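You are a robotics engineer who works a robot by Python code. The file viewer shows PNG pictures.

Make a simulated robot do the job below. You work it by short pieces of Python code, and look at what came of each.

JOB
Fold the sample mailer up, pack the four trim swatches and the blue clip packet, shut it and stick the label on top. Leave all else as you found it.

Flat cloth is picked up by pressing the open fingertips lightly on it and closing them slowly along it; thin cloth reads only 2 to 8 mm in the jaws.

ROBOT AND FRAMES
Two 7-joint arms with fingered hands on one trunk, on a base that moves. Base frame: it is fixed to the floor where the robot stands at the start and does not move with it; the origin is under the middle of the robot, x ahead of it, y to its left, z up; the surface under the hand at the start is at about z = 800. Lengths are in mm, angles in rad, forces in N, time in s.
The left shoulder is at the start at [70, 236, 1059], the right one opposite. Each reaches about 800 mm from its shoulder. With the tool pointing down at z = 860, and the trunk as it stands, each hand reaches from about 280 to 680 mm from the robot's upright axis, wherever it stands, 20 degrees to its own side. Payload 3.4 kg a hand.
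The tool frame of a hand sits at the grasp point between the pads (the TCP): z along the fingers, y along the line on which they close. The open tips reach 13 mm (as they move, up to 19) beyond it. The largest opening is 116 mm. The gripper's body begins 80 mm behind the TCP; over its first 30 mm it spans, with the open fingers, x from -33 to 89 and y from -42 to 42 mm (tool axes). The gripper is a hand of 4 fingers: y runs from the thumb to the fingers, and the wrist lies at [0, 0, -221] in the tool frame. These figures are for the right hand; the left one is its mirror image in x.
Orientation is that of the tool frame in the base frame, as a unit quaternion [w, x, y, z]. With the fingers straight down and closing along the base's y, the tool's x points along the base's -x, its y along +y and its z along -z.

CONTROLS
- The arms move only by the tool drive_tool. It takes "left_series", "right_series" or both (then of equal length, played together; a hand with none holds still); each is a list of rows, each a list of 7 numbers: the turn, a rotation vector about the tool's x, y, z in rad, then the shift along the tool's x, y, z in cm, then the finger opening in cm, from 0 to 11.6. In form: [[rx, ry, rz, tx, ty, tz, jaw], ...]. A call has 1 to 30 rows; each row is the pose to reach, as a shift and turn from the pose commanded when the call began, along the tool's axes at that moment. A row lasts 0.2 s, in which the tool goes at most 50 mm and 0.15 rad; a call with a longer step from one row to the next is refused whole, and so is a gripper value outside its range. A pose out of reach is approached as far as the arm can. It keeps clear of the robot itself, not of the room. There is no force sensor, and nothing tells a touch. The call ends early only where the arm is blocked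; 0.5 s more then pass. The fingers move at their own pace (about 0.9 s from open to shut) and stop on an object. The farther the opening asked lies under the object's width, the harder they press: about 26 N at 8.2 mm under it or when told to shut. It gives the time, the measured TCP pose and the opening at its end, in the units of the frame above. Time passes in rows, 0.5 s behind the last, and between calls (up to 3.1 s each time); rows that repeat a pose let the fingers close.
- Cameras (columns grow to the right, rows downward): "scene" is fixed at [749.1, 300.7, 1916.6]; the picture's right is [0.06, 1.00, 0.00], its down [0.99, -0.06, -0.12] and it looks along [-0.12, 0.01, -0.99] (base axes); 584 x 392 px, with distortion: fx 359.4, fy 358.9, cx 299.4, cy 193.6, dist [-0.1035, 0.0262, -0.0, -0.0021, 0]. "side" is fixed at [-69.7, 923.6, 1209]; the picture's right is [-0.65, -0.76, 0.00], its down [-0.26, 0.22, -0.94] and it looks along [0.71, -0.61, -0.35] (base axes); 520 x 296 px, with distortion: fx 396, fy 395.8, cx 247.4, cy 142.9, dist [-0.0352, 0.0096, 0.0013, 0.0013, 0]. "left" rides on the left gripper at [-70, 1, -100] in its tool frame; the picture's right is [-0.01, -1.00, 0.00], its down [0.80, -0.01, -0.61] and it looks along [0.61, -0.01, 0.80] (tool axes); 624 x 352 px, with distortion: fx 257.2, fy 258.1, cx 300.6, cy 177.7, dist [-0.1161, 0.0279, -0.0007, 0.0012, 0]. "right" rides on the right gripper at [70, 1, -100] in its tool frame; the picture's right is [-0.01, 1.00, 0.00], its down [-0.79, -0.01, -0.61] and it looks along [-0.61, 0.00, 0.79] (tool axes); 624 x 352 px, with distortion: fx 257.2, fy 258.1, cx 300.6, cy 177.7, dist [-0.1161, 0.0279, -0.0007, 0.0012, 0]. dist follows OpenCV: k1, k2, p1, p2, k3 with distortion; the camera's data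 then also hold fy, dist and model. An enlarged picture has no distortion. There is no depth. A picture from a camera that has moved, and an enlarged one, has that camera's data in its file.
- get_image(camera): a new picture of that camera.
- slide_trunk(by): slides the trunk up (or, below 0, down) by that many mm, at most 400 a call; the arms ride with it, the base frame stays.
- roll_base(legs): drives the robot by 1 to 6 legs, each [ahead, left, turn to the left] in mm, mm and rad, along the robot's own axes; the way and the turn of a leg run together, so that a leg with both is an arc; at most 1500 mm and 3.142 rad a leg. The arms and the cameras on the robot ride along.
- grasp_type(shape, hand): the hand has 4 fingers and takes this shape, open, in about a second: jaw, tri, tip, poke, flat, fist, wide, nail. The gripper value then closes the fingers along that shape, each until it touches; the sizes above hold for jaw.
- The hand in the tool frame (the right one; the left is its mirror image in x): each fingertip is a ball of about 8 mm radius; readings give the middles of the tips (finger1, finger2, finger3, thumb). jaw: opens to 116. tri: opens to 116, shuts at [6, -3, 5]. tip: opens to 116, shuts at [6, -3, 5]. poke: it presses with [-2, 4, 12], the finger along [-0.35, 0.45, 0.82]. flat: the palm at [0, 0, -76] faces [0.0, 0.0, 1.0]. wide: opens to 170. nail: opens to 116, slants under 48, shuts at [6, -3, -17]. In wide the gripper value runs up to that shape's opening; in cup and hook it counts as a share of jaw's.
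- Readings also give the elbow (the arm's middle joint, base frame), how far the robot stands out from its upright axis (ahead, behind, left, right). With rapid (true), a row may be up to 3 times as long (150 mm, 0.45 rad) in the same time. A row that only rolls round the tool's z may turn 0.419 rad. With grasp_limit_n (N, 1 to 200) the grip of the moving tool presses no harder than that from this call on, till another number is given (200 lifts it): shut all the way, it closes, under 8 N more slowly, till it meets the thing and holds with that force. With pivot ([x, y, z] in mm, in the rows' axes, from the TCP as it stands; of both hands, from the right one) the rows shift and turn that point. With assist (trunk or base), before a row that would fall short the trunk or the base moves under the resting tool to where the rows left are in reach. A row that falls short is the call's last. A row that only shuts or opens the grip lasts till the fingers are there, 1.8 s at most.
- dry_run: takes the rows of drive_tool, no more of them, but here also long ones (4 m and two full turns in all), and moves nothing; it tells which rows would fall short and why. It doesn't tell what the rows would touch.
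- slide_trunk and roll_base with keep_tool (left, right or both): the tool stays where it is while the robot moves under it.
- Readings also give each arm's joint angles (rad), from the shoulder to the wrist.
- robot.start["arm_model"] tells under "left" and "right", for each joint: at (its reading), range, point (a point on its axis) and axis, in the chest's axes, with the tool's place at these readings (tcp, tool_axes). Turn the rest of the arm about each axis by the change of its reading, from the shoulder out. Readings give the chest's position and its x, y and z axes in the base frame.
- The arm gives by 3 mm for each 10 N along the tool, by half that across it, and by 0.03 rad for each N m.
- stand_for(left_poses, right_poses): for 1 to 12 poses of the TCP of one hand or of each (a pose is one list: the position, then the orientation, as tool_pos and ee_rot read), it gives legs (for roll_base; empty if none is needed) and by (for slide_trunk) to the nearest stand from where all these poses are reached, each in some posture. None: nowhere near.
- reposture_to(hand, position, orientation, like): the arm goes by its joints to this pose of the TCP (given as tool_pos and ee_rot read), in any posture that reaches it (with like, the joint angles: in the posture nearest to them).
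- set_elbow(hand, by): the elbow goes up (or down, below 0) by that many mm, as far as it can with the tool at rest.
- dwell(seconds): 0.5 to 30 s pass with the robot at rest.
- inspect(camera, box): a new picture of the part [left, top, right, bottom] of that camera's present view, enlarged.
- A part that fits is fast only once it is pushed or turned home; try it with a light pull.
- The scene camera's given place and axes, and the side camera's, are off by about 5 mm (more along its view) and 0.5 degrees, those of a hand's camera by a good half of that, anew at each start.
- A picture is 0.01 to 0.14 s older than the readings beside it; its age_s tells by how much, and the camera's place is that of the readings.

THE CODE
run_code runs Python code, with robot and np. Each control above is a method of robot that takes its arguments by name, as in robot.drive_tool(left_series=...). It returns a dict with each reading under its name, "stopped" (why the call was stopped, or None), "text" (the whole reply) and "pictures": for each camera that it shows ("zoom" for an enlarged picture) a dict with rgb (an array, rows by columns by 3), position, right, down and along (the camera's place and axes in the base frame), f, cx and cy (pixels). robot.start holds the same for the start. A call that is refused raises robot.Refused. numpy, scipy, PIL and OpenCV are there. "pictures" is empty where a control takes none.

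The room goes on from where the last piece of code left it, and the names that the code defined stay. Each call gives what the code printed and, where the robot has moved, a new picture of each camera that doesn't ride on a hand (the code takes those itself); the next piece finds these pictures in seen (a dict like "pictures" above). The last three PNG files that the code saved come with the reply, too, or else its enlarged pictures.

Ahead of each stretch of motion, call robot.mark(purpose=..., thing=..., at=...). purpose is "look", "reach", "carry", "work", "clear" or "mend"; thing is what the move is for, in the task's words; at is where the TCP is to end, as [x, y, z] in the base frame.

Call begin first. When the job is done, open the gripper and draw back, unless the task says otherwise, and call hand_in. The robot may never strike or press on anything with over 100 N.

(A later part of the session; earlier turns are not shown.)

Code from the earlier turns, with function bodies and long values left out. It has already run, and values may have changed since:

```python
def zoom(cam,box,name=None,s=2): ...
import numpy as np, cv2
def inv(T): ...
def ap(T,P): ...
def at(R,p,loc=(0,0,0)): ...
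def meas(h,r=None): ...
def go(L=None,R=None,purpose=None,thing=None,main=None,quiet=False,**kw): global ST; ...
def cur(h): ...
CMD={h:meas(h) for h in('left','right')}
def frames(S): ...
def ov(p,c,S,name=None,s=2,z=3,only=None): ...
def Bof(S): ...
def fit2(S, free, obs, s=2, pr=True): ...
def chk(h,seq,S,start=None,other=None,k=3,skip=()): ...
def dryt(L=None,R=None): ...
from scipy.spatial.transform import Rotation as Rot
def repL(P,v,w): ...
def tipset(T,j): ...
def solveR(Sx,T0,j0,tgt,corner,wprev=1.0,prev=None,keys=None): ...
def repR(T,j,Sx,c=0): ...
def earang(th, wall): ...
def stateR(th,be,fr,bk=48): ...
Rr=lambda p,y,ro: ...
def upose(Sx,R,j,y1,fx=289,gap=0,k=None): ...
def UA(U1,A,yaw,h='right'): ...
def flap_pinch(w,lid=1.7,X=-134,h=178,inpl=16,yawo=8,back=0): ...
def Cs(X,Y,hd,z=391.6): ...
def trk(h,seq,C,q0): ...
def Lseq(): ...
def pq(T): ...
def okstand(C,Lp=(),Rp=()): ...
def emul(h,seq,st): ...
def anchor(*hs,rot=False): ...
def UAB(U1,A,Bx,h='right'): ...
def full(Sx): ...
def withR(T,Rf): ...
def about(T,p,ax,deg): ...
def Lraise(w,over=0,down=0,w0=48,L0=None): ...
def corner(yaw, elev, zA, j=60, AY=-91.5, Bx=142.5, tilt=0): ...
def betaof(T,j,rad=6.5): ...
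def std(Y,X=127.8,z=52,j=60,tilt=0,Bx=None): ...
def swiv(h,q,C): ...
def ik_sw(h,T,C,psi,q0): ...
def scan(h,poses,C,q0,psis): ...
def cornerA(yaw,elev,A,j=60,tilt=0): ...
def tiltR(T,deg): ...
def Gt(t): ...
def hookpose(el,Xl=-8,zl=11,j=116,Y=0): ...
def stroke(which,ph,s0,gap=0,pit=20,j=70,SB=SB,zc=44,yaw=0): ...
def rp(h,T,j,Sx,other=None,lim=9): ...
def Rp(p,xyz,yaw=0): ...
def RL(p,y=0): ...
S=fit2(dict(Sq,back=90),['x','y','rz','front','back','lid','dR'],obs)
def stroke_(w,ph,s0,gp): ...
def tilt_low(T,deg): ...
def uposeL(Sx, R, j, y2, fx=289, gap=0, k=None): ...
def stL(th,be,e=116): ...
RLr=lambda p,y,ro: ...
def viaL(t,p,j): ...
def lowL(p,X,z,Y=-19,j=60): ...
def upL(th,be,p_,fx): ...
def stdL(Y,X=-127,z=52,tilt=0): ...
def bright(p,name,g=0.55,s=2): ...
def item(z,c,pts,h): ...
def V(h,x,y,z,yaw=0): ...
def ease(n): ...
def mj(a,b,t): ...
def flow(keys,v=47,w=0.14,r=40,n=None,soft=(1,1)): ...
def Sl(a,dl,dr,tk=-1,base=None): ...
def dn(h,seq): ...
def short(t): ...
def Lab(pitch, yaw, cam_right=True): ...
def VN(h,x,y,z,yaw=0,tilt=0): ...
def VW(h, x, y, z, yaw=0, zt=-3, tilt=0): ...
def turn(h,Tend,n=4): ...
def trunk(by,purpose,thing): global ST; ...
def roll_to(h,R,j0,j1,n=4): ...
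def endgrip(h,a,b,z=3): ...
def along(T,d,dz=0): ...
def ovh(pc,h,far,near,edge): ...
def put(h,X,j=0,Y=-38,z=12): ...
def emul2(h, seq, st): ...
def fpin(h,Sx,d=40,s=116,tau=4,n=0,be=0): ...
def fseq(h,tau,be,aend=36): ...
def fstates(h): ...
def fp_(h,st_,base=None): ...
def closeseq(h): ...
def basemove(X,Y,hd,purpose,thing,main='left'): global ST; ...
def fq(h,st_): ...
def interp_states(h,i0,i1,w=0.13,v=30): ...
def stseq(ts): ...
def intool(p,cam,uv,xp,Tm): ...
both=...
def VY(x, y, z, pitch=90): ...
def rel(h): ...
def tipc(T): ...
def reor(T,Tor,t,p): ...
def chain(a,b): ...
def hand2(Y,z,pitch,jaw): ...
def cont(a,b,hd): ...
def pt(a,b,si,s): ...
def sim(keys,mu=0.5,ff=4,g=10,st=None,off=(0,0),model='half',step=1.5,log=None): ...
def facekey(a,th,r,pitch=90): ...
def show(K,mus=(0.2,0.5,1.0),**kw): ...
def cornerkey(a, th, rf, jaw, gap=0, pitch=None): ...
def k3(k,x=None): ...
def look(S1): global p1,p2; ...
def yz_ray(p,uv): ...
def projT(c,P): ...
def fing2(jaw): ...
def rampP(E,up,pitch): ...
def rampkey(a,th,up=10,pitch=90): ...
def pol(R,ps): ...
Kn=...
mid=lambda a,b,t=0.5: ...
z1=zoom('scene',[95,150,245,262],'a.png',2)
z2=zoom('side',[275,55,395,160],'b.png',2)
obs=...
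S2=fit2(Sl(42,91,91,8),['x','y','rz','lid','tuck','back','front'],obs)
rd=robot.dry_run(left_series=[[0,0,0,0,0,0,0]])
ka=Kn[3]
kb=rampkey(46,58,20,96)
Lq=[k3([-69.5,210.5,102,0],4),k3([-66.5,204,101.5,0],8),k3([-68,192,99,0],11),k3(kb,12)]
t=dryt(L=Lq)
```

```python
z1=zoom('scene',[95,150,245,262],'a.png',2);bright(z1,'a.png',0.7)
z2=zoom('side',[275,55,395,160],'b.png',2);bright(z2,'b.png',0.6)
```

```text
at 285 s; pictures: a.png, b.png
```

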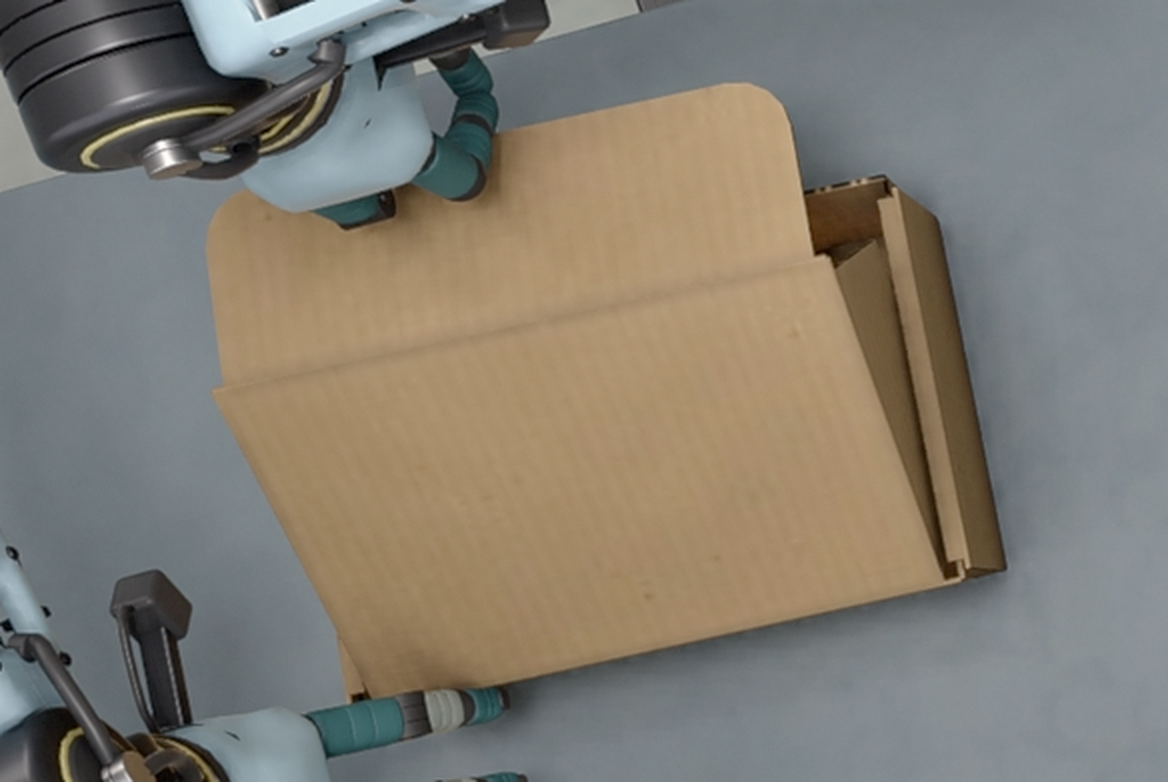

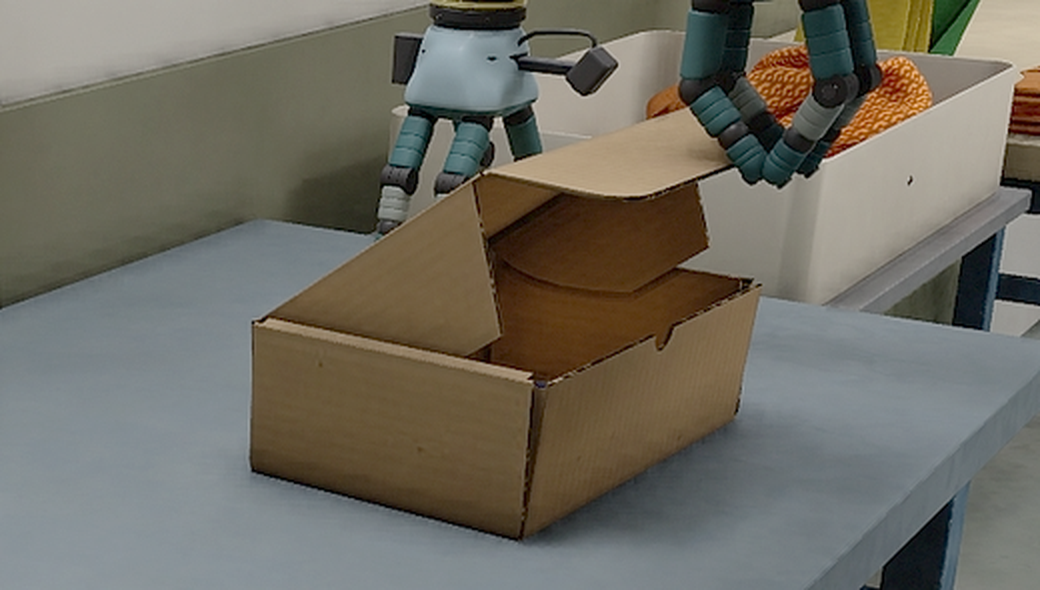

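```python
obs=[(z1,'scene','lid',120,323.5,0,(213,389)),(z1,'scene','lid',-120,323.5,0,(829,255)),(z1,'scene','base',-131.5,81.5,0,(1005,570)),(z1,'scene','front',-128,-165,0,(887,176)),(z1,'scene','back',-128,164.5,0,(962,580)),(z1,'scene','back',128,164.5,0,(352,700)),
(z2,'side','base',-131.5,81.5,0,(252,470)),(z2,'side','base',-131.5,-81.5,0,(522,539)),(z2,'side','base',131.5,-81.5,0,(737,414)),(z2,'side','lid',-120,323.5,0,(482,172)),(z2,'side','front',128,-165,0,(762,285)),(z2,'side','front',-128,-165,0,(549,383)),(z2,'side','tuck',-94,401,0,(650,194)),(z1,'scene','tuck',-94,401,0,(735,83))]
S2=fit2(Sl(37,91,91,42),['x','y','rz','lid','tuck','back','front'],obs)
print('alpha',180-S2['back']-S2['lid'])
Tm=meas('left');Tm=Tm[0] if isinstance(Tm,tuple) else Tm
F_=frames(S2)
for x in (-10,30):
    print('edge',np.round(ap(F_['tuck'],[x,401,1.5]),1),'tool',np.round(ap(inv(Tm),ap(F_['tuck'],[x,401,1.5])),1),'hinge',np.round(ap(F_['lid'],[x,164.5,1.5]),1))
both(S2);ov(z1,'scene',S2,'a.png',2);ov(z2,'side',S2,'b.png',2)
```

```text
{'x': -2.1, 'y': 53.4, 'rz': -4.2, 'lid': 54.0, 'tuck': 42.5, 'back': 88.0, 'front': 85.8} err [1.8 1.7 0.4 0.5 1.2 3.1 2.1 3.9 4.3 0.9 0.9 1.7 1.2 2.3]
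alpha 38.0
edge [-20.7 -63.7 176.3] tool [-33.2 -13.3   3.8] hinge [ -5.9 138.3  84.4]
edge [ 19.2 -66.6 176.3] tool [  6.7 -10.5   3.9] hinge [ 34.  135.4  84.4]
at 285 s; pictures: c.png, a.png, b.png
```

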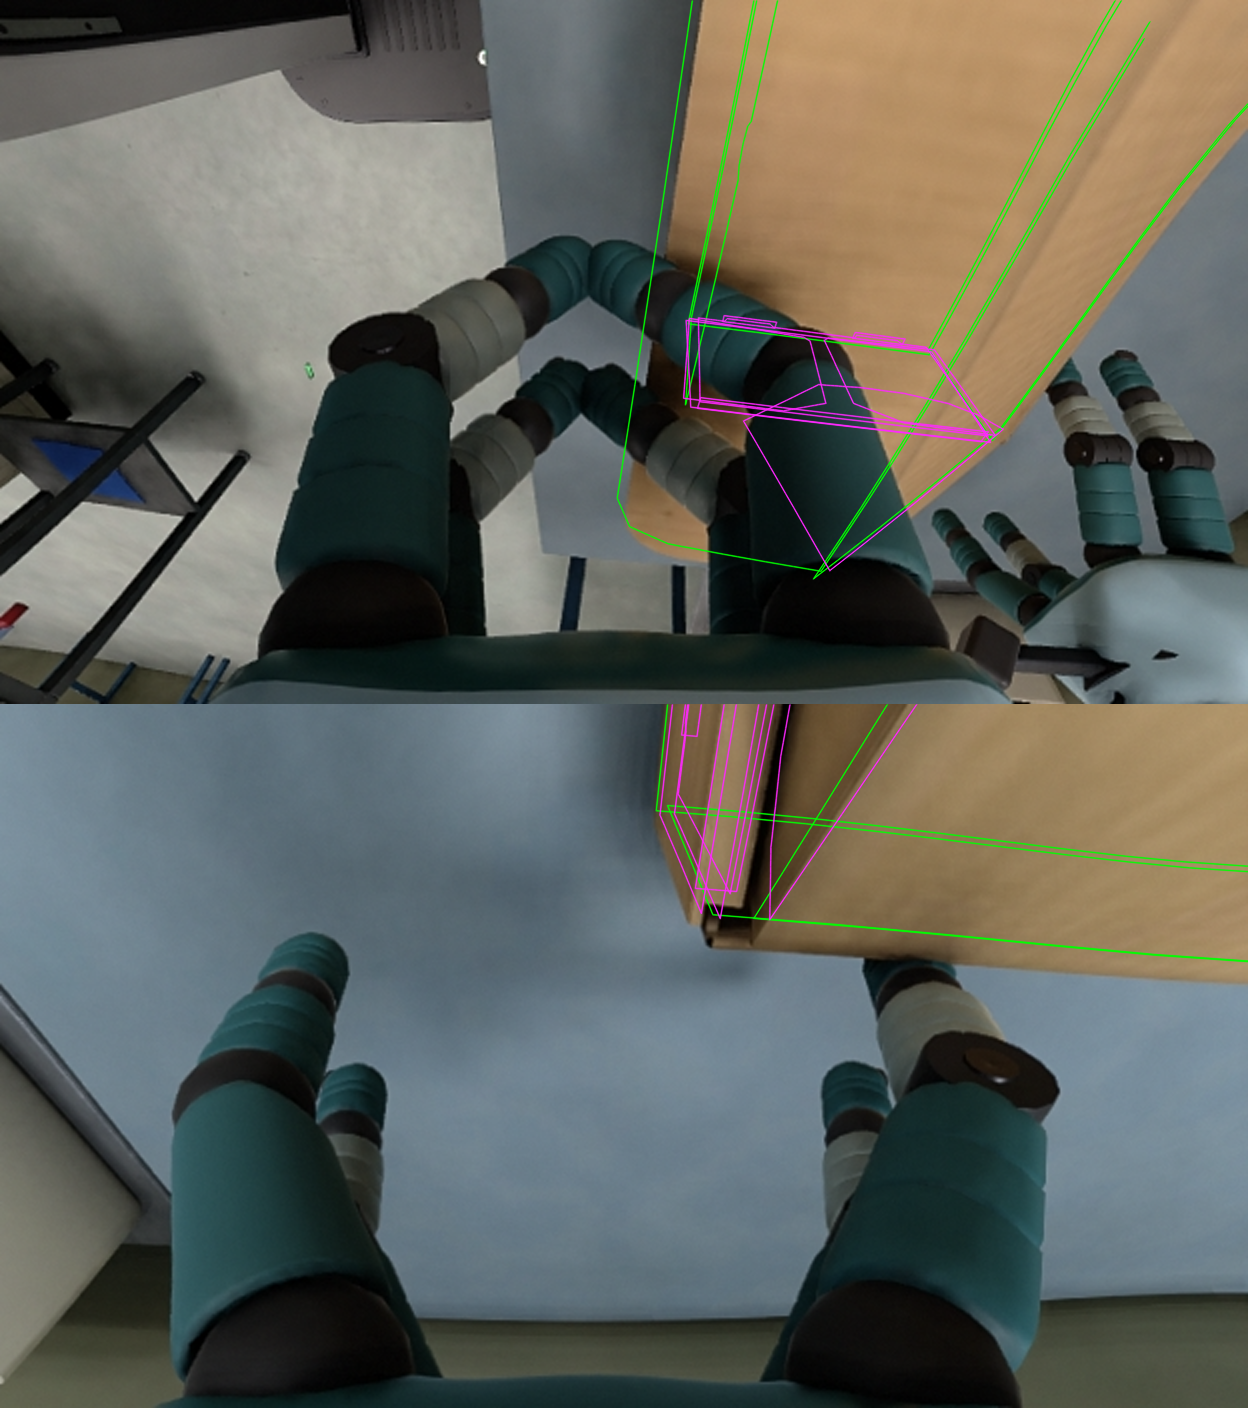

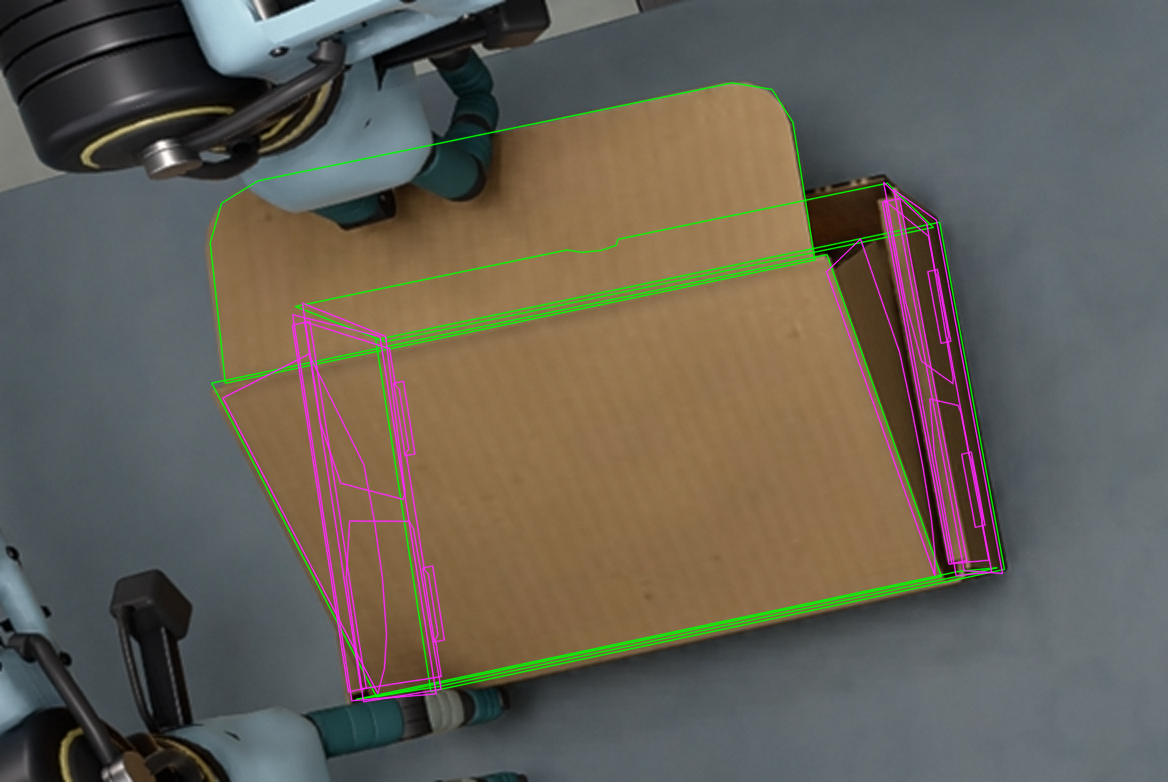

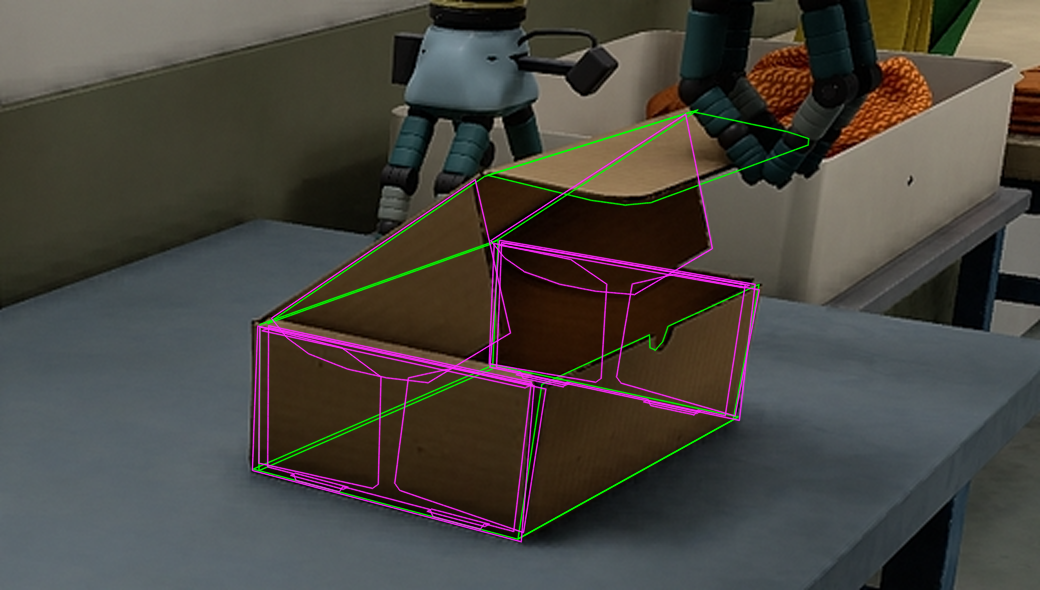

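```python
def edge3(Sx,a,th,x=44):
    return ap(frames(dict(Sx,lid=180-Sx['back']-a,tuck=th))['tuck'],[x,401,1.5])
e0=edge3(S2,38,42.5);et=ap(inv(CMD['left']),e0);print(np.round(e0,1),np.round(et,1))
def holdE(a,th,p,yaw=0):
    R=Rot.from_euler('z',yaw,degrees=True).as_matrix()@VY(0,0,0,p)[:3,:3]
    return at(R,edge3(S2,a,th),et)
sts=[(38,45,90),(38.3,51,83.5),(38.8,60,79),(39.4,70,76),(40,81,74),(40.7,92,72),(41.4,102,70),(42,109,68),(42,113,66.5)]
Lq=[(holdE(*s_),0) for s_ in sts]
print([np.round(tipc(x[0])).tolist() for x in Lq])
chk('left',Lq[-2:],dict(S2,lid=50,tuck=113),start=Lq[-2])
t=dryt(L=Lq);print(t)
if 'every row' in t:
    go(L=Lq[:5],purpose='work',thing='tuck flap of the sample mailer',main='left')
    look(dict(S2,lid=52,tuck=81))
```

```text
[ 33.1 -67.7 176.3] [21.1 -8.   2. ]
[[12.0, -75.0, 170.0], [12.0, -73.0, 162.0], [12.0, -69.0, 152.0], [13.0, -62.0, 141.0], [14.0, -52.0, 131.0], [14.0, -41.0, 122.0], [15.0, -29.0, 117.0], [16.0, -20.0, 114.0], [16.0, -15.0, 112.0]]
left {'tuck': (-9.4, 'b-1', 1), 'lid': (13.3, 'b-5', 1)}
every row is in reach
t 286.5 rows 5
left at [ 13.9 -55.1 136.8] off [ 0.2 -1.5  1.3] 0.008 gap 0.2 q [ 1.55 -0.06 -1.78  1.61  1.25 -1.4  -1.42] tips [[-18, 8, 4], [18, 10, 6], [18, -1, 3], [-19, -2, 4]]
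right at [151.3 161.2  74.8] off [ 1.3  1.7 -0.2] 0.005 gap 116.0 q [ 1.12  0.29 -0.86  0.68 -2.28  1.54  1.81] tips [[19, 67, 3], [-19, 66, 5], [-19, -66, 5], [18, -65, 5]]
at 287 s; pictures: scene, side, c.png, a.png, b.png
```

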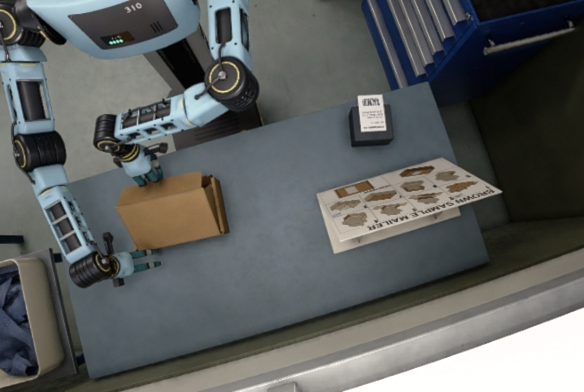

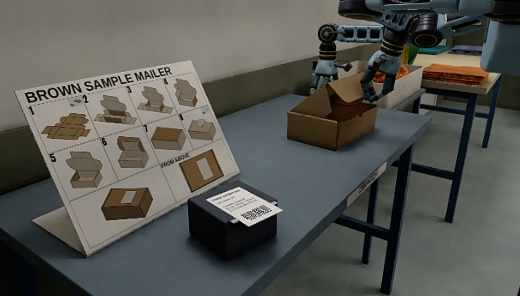

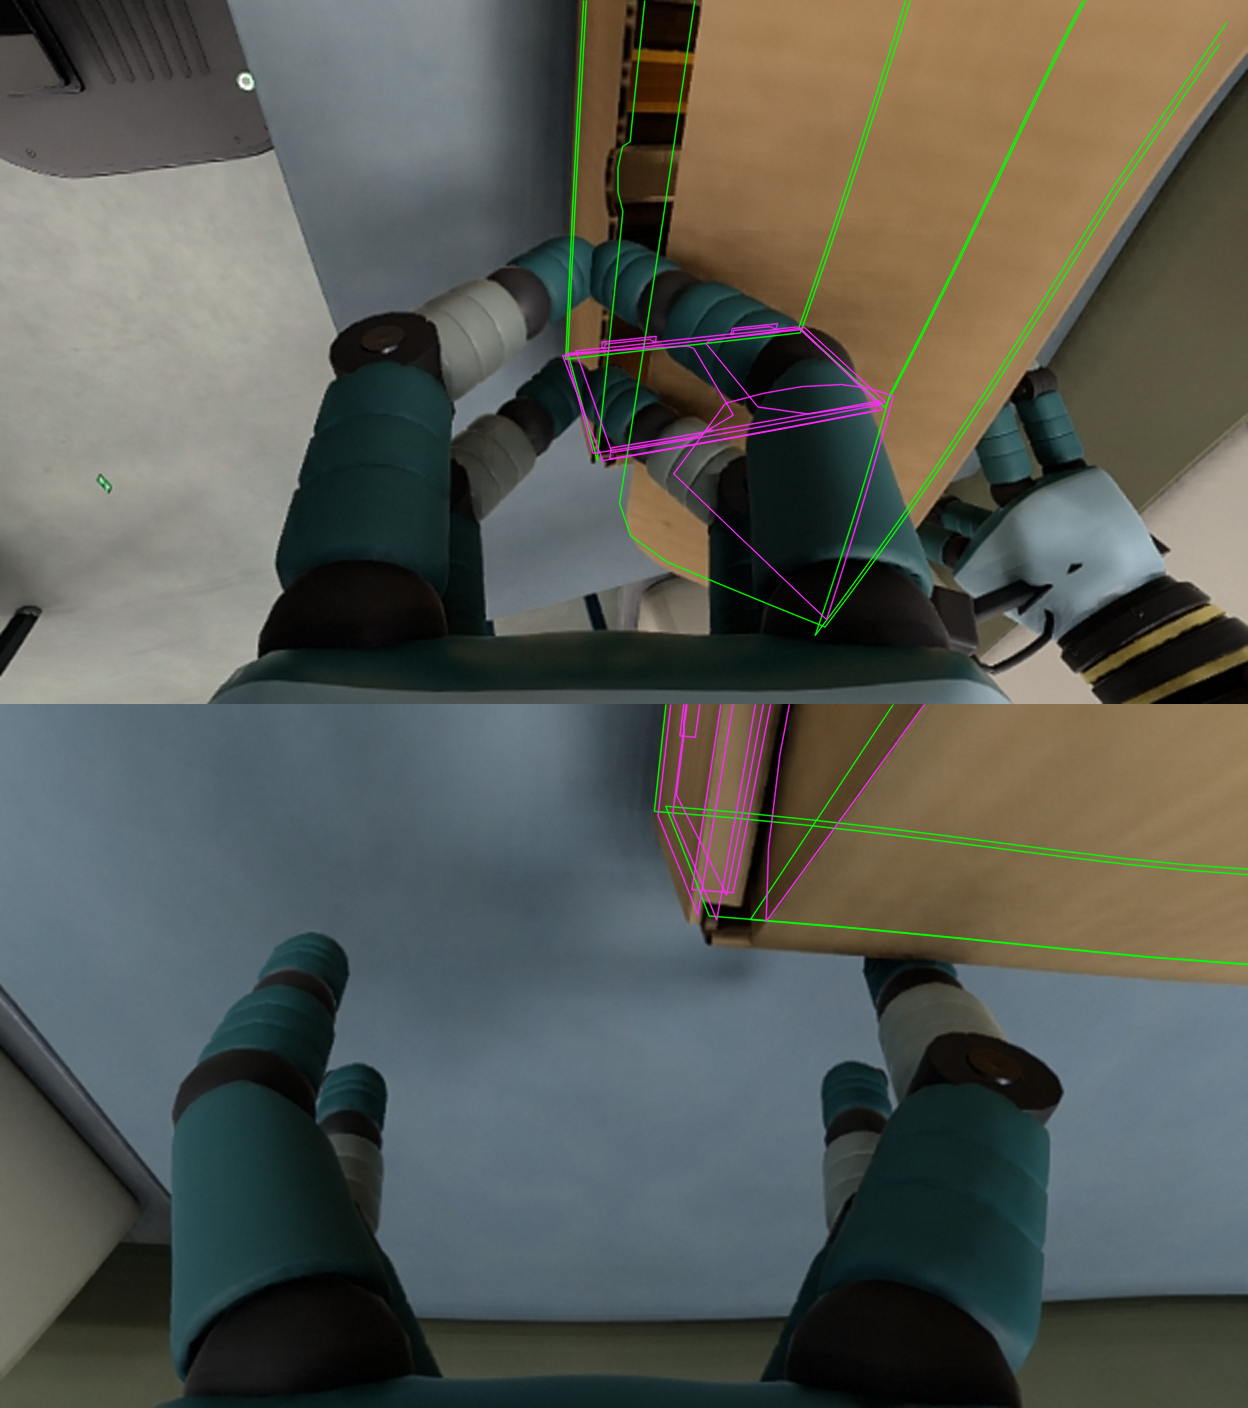

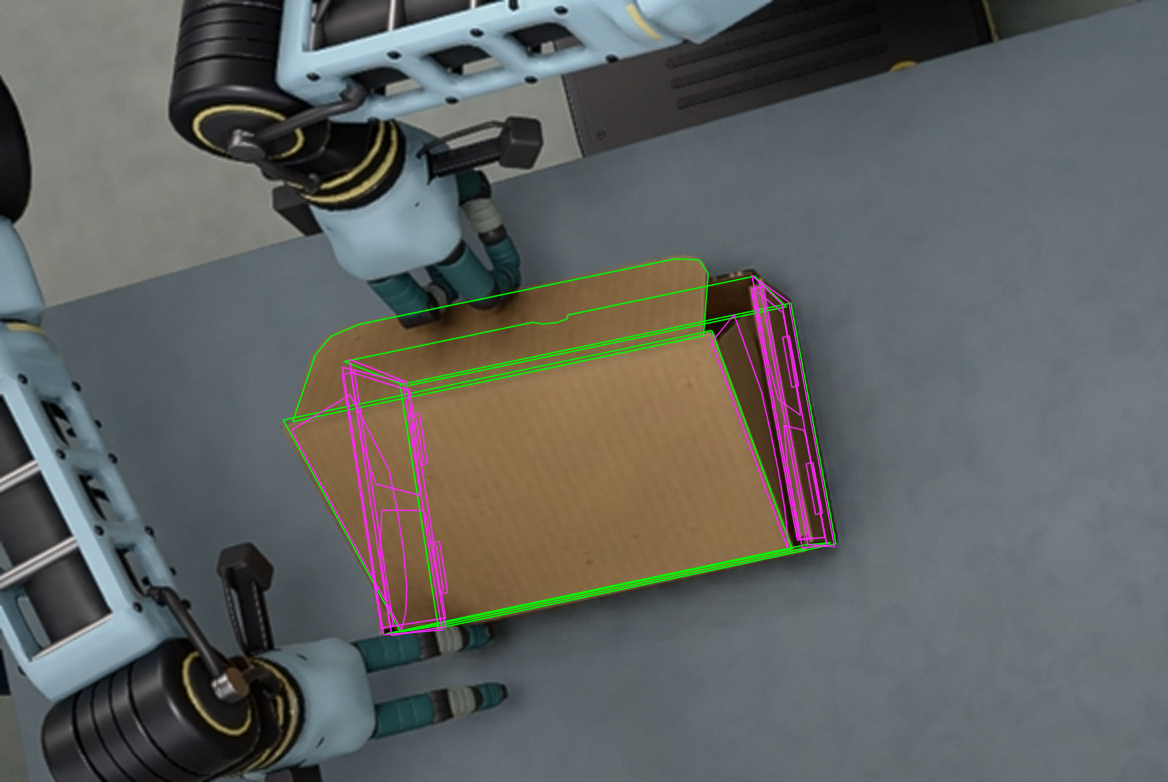

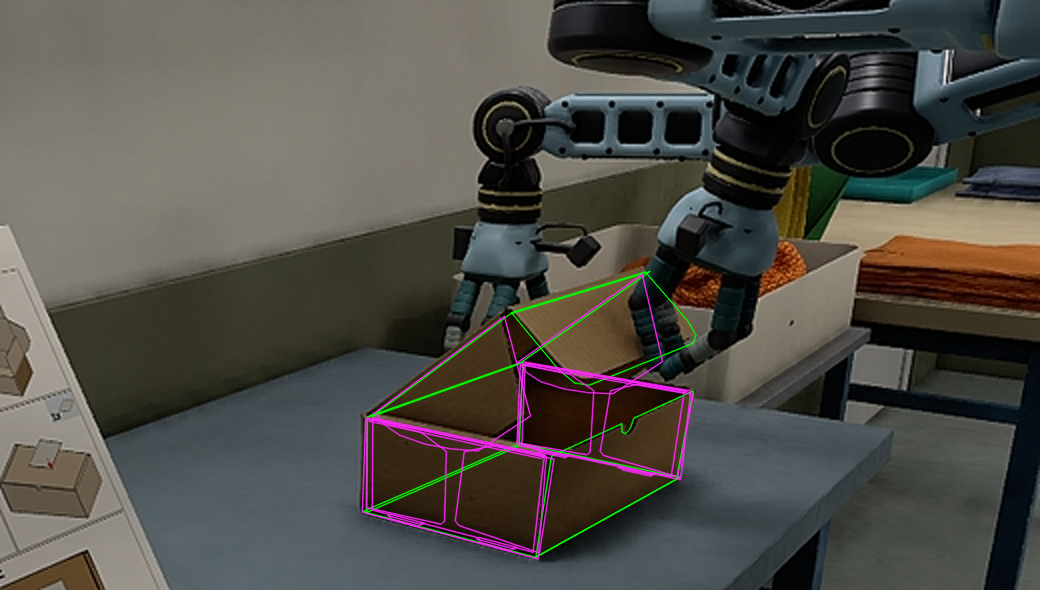

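```python
sts=[(40.5,88,72.5),(41.2,98,70),(42,108,66),(42.6,116,61.5),(43,121,58.5)]
Lq=[(holdE(*s_),0) for s_ in sts]
print([np.round(tipc(x[0])).tolist() for x in Lq])
chk('left',Lq[-2:],dict(S2,lid=49,tuck=121),start=Lq[-2])
t=dryt(L=Lq);print(t)
if 'every row' in t:
    go(L=Lq,purpose='work',thing='tuck flap of the sample mailer',main='left')
    look(dict(S2,lid=49,tuck=121))
```

```text
[[14.0, -45.0, 125.0], [15.0, -34.0, 119.0], [16.0, -21.0, 114.0], [17.0, -10.0, 111.0], [17.0, -3.0, 110.0]]
left {'tuck': (-9.5, 'b-1', 1), 'lid': (12.9, 'b-5', 1)}
every row is in reach
t 288.2 rows 5
left at [ 16.3  -5.2 116.6] off [-0.8  0.3  2. ] 0.009 gap 0.2 q [ 1.57 -0.12 -1.94  1.56  1.   -1.32 -1.28] tips [[-18, 8, 4], [18, 9, 6], [18, -1, 3], [-18, -3, 4]]
right at [150.9 161.   74.8] off [ 0.9  1.5 -0.2] 0.004 gap 116.0 q [ 1.12  0.29 -0.86  0.68 -2.28  1.55  1.81] tips [[19, 66, 4], [-19, 66, 5], [-19, -66, 5], [18, -65, 5]]
at 288 s; pictures: scene, side, c.png, a.png, b.png
```

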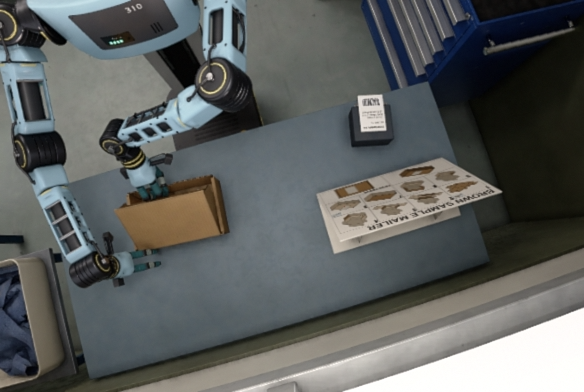

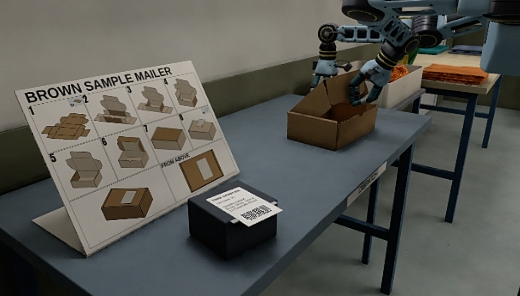

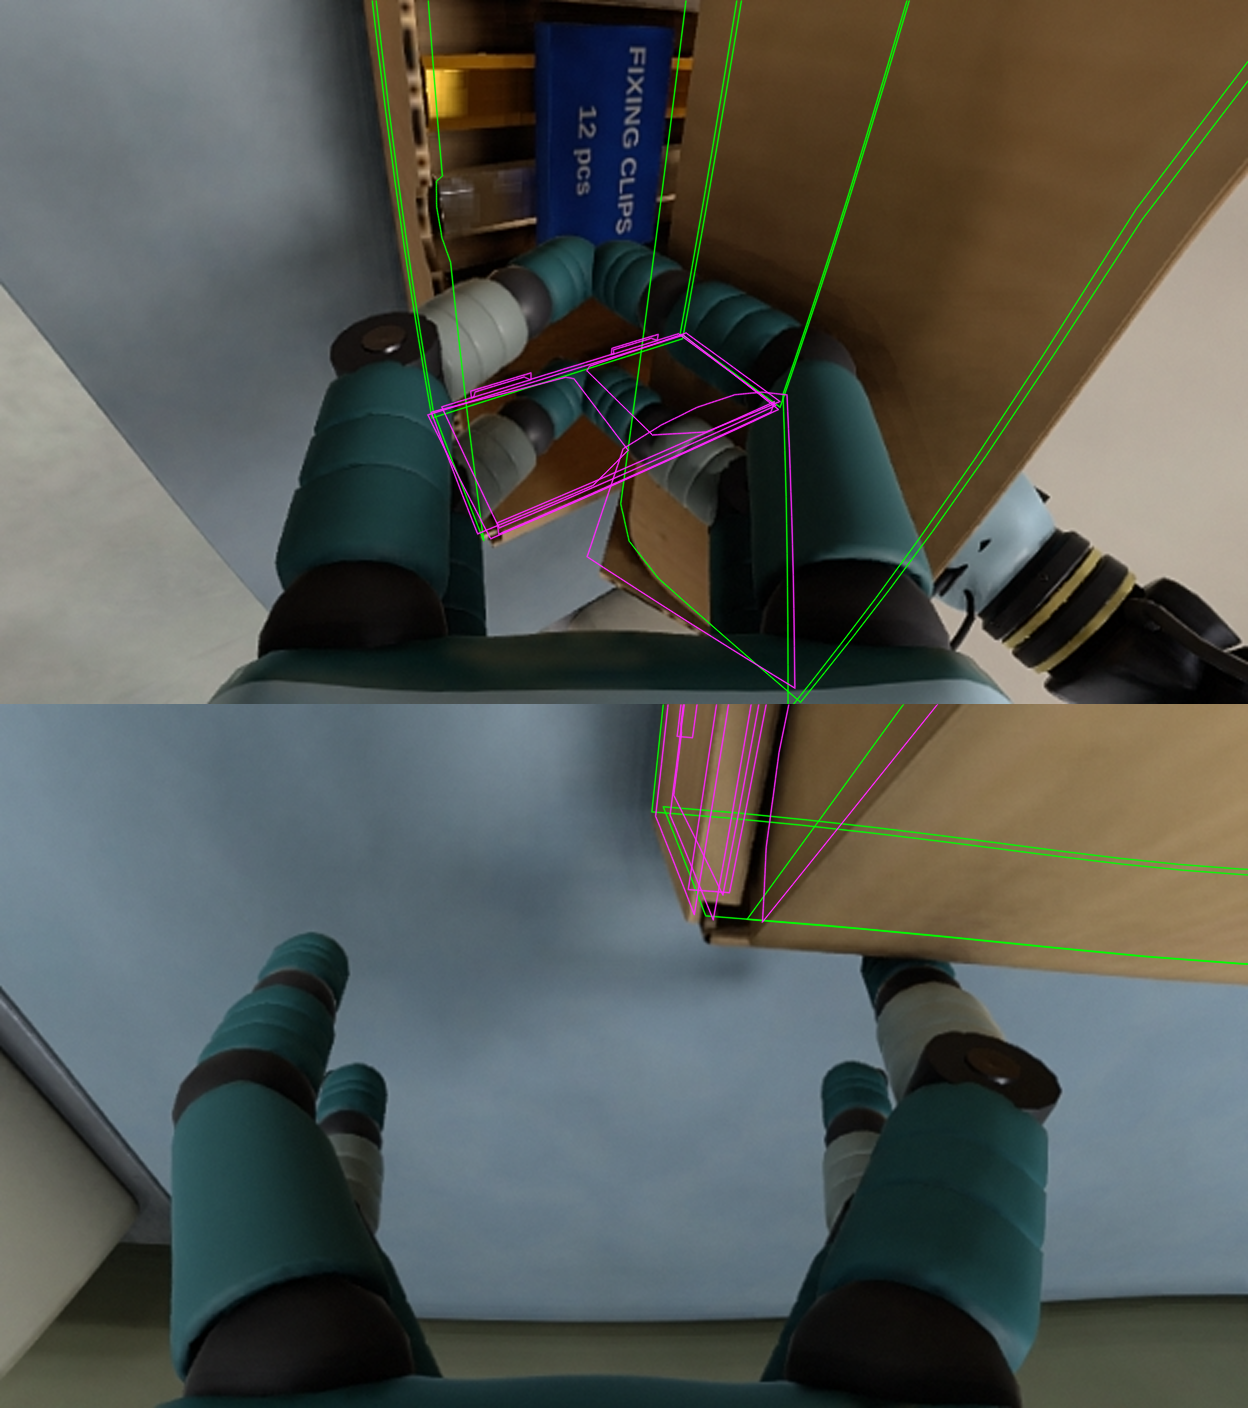

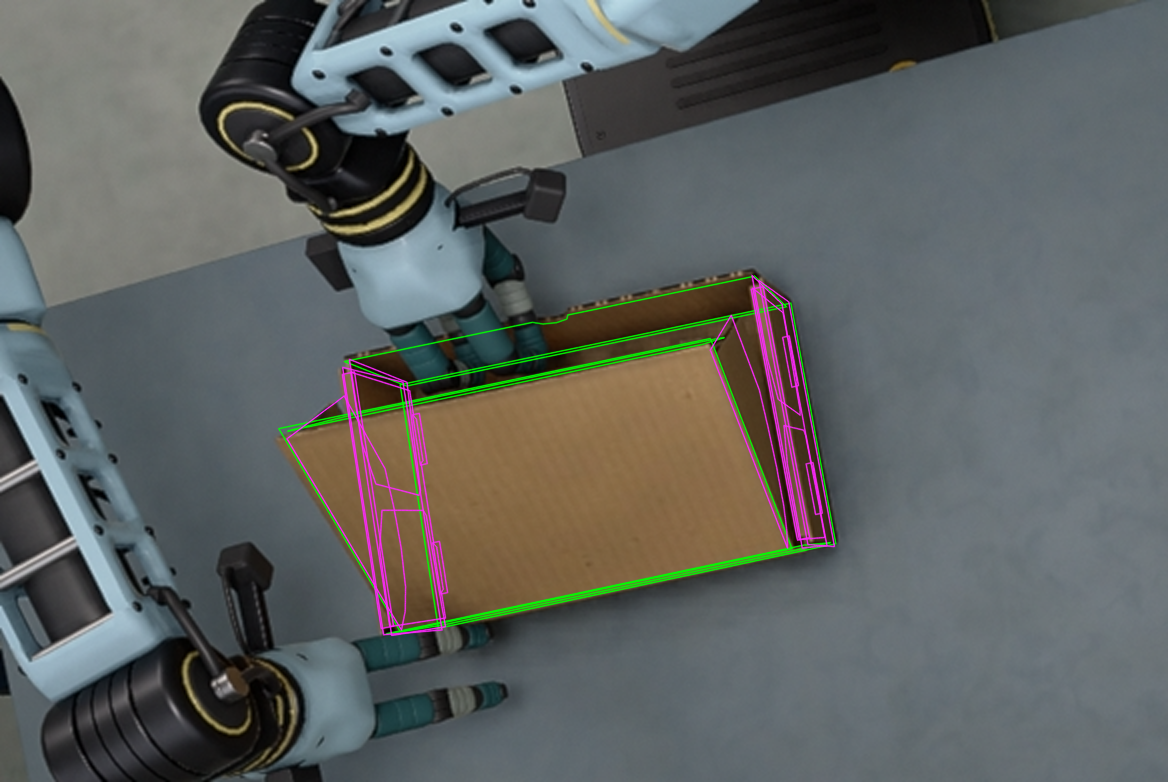

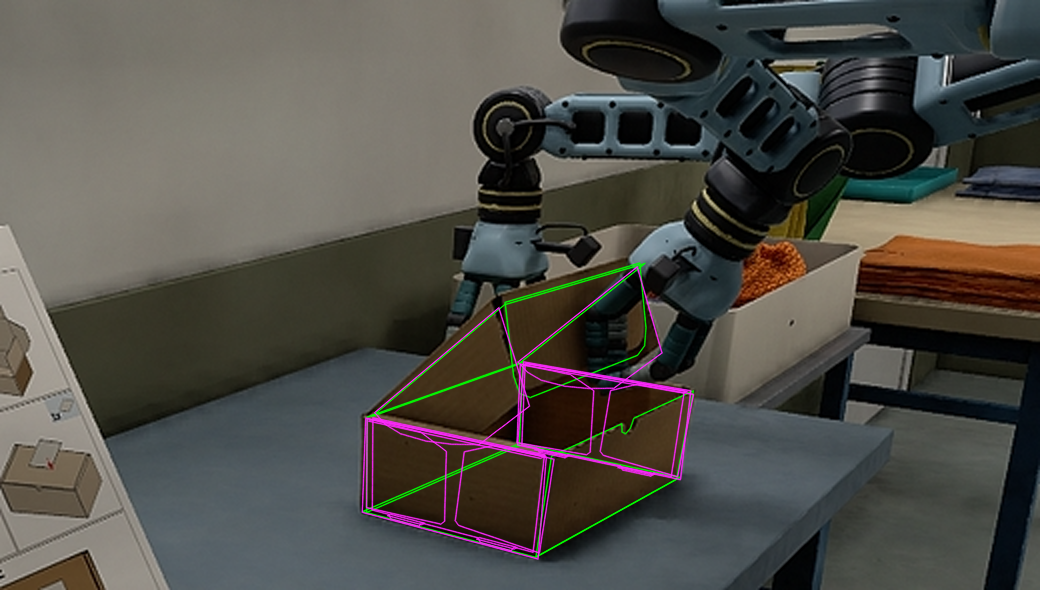

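```python
Sb=dict(S,x=-2.1,y=53,rz=-4.0)
look(Sl(43.5,91,91,122,base=Sb))
Bb=Bof(Sb)
HG=np.array([89.5,84.1])
FW=(np.array([-81.5,3])+np.linspace(0,1,42)[:,None]*np.array([-9.7,80.5]),np.full(42,1.5))
def kb3(k,x): return (Bb@VY(x,k[0],k[1],k[2]),k[3])
print(np.round(tipc(inv(Bb)@CMD['left']),1))
```

```text
[ 23.1 -54.4 110.4]
at 288 s; pictures: c.png, a.png, b.png
```

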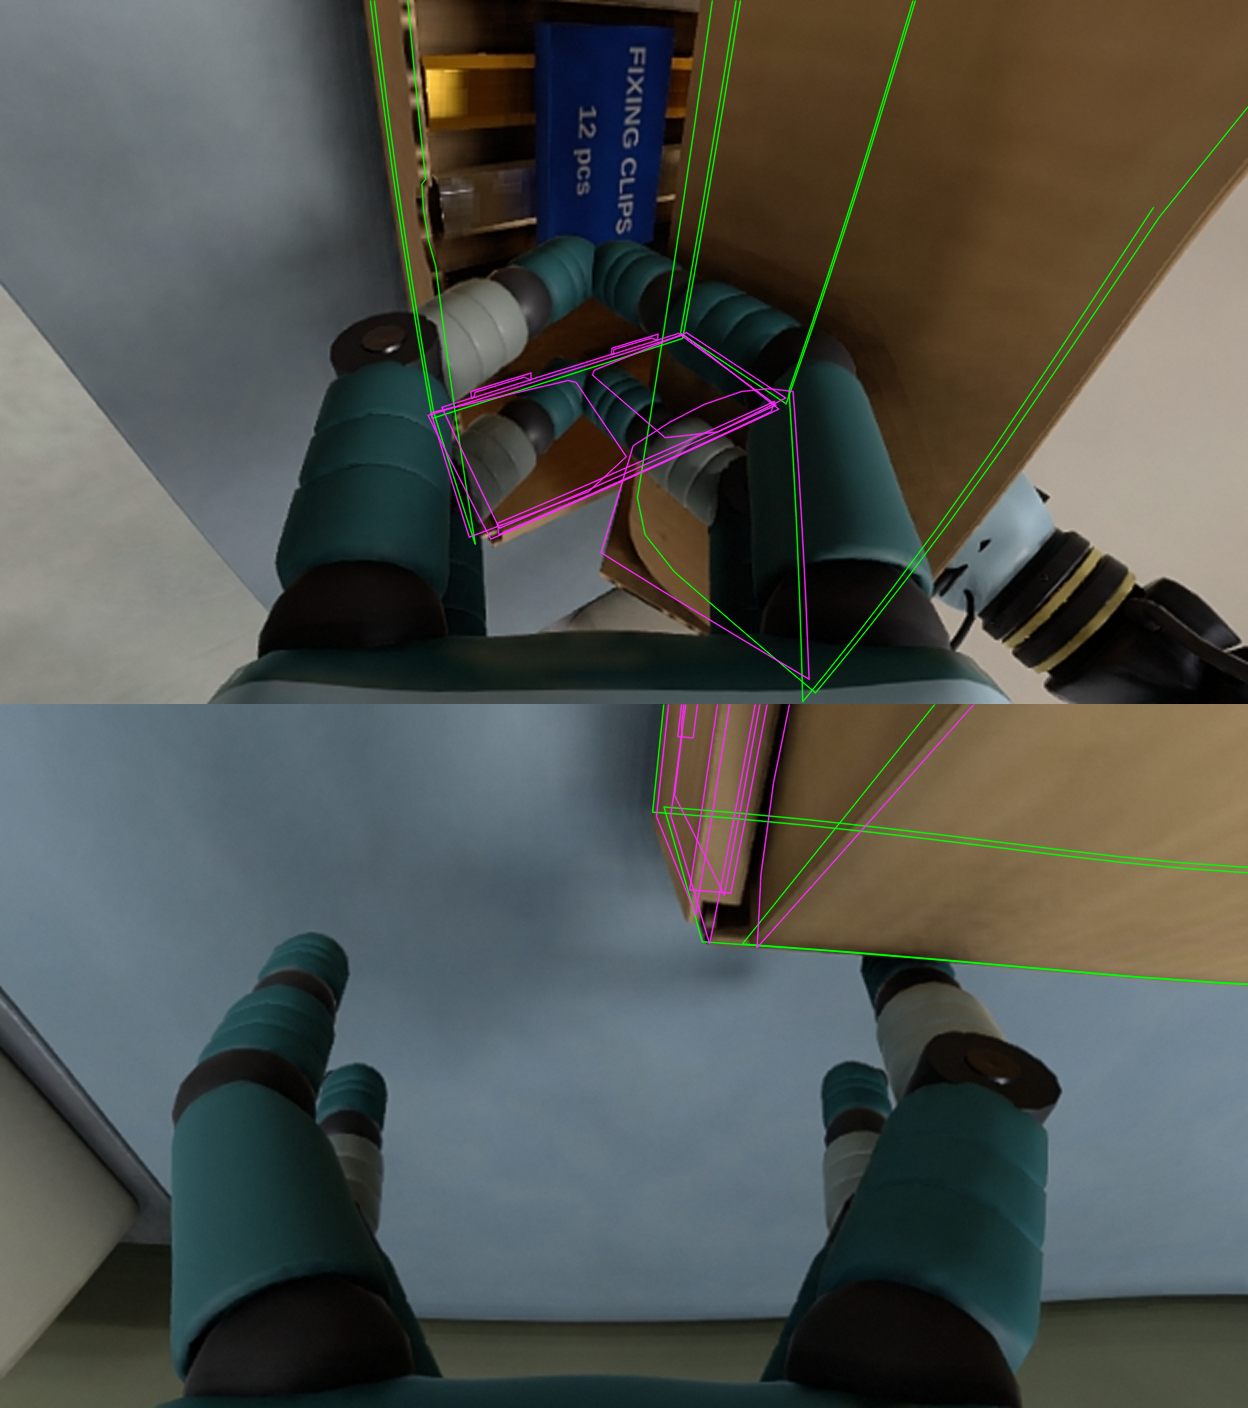

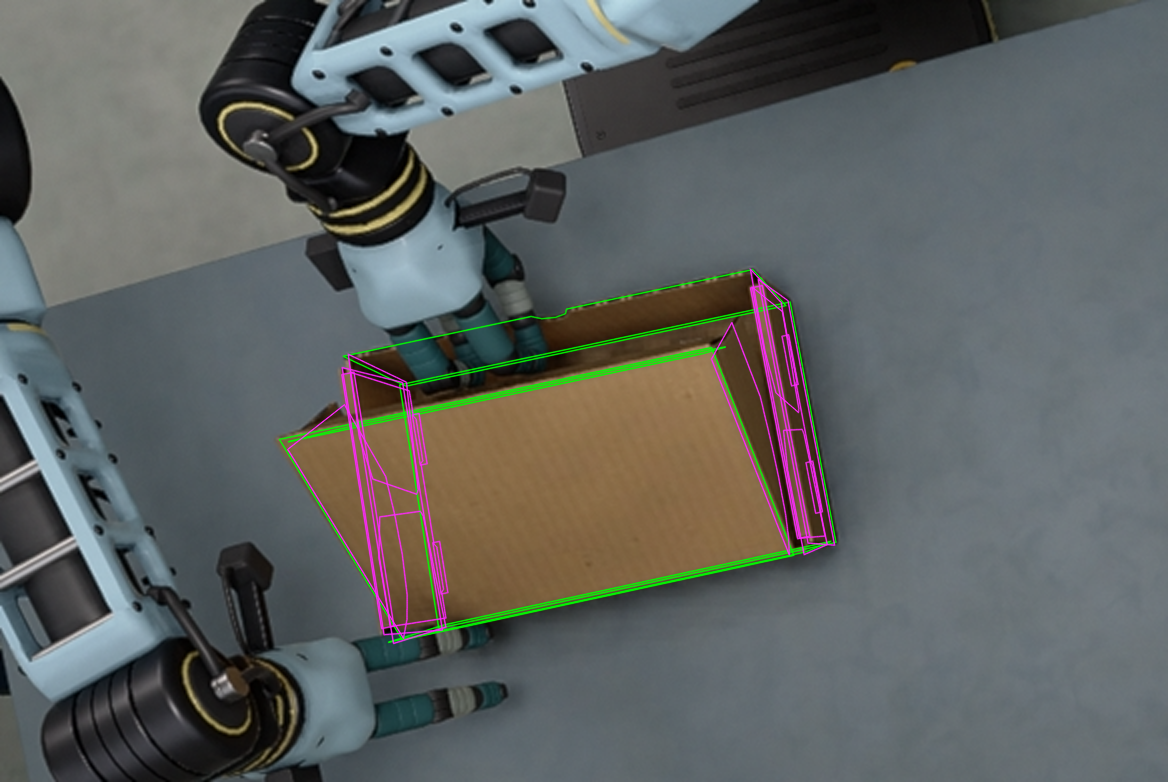

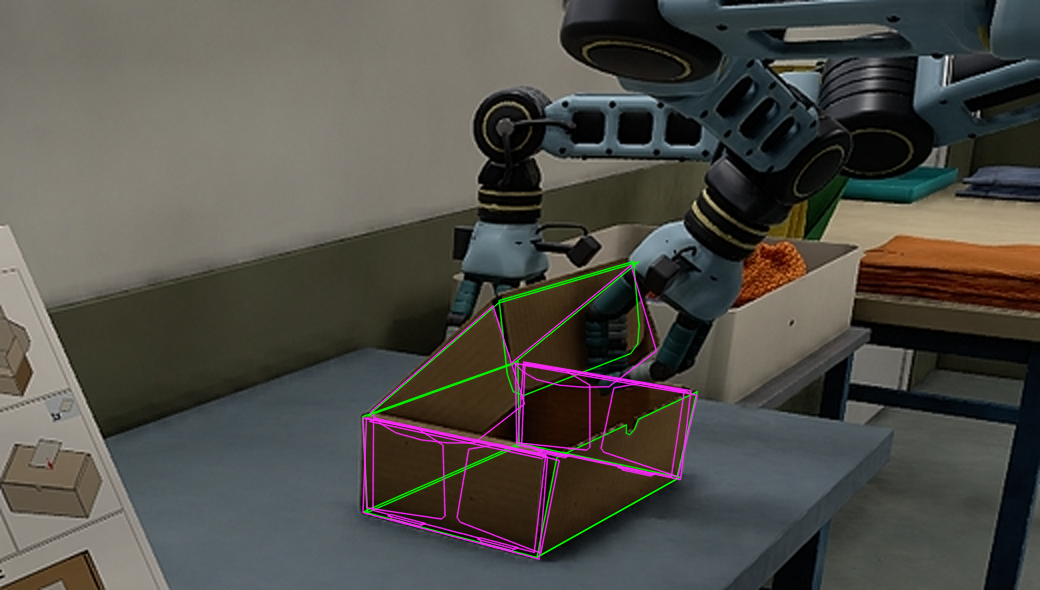

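```python
KR=[[-54.4,110.4,58.5,0],[-84,124,68,0],[-108,158,76,0],[-118,205,84,0],[-102,240,88,30],[-52,243,90,112]]
show([[-59,110.4,58.5,0]]+KR[1:],mus=(0.3,0.8),st=(44,-75,58.5,120))
keys=[cur('left')]+[kb3(k,x) for k,x in zip(KR[1:],(24,28,38,48,54))]
Lq=flow(keys,v=40,r=[0,15,20,20,20,0])
print(len(Lq),[int(x[1]) for x in Lq])
for a,th in ((56,58),(50,70)): chk('left',Lq[3:],Sl(a,91,91,th,base=Sb),start=Lq[3])
t=dryt(L=Lq);print(t)
if 'every row' in t:
    go(L=Lq,purpose='reach',thing='lid of the sample mailer',main='left')
    look(Sl(54,91,91,60,base=Sb))
```

```text
0.3 {'st': (44, -75, 58.5, 120)} 58,61  | 58,61  | 59,61  | 59,61  | 59,61 
0.8 {'st': (44, -75, 58.5, 120)} 58,61  | 58,61  | 59,61  | 59,61  | 59,61 
8 [0, 0, 0, 0, 22, 58, 95, 112]
left {'tuck': (8.3, 'c-0', 1)}
left {}
every row is in reach
t 290.3 rows 8
left at [ 50.8  -3.8 248.5] off [ 2.7 -1.2  0.5] 0.003 gap 109.2 q [ 1.68 -0.27 -1.54  0.95  1.65 -1.63 -1.99] tips [[-19, 62, 5], [19, 61, 5], [19, -62, 5], [-19, -62, 5]]
right at [151.2 159.3  75. ] off [ 1.2 -0.2  0. ] 0.006 gap 115.3 q [ 1.11  0.29 -0.86  0.7  -2.28  1.55  1.81] tips [[19, 66, 4], [-19, 66, 5], [-19, -66, 5], [18, -65, 5]]
at 290 s; pictures: scene, side, c.png, a.png, b.png
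```

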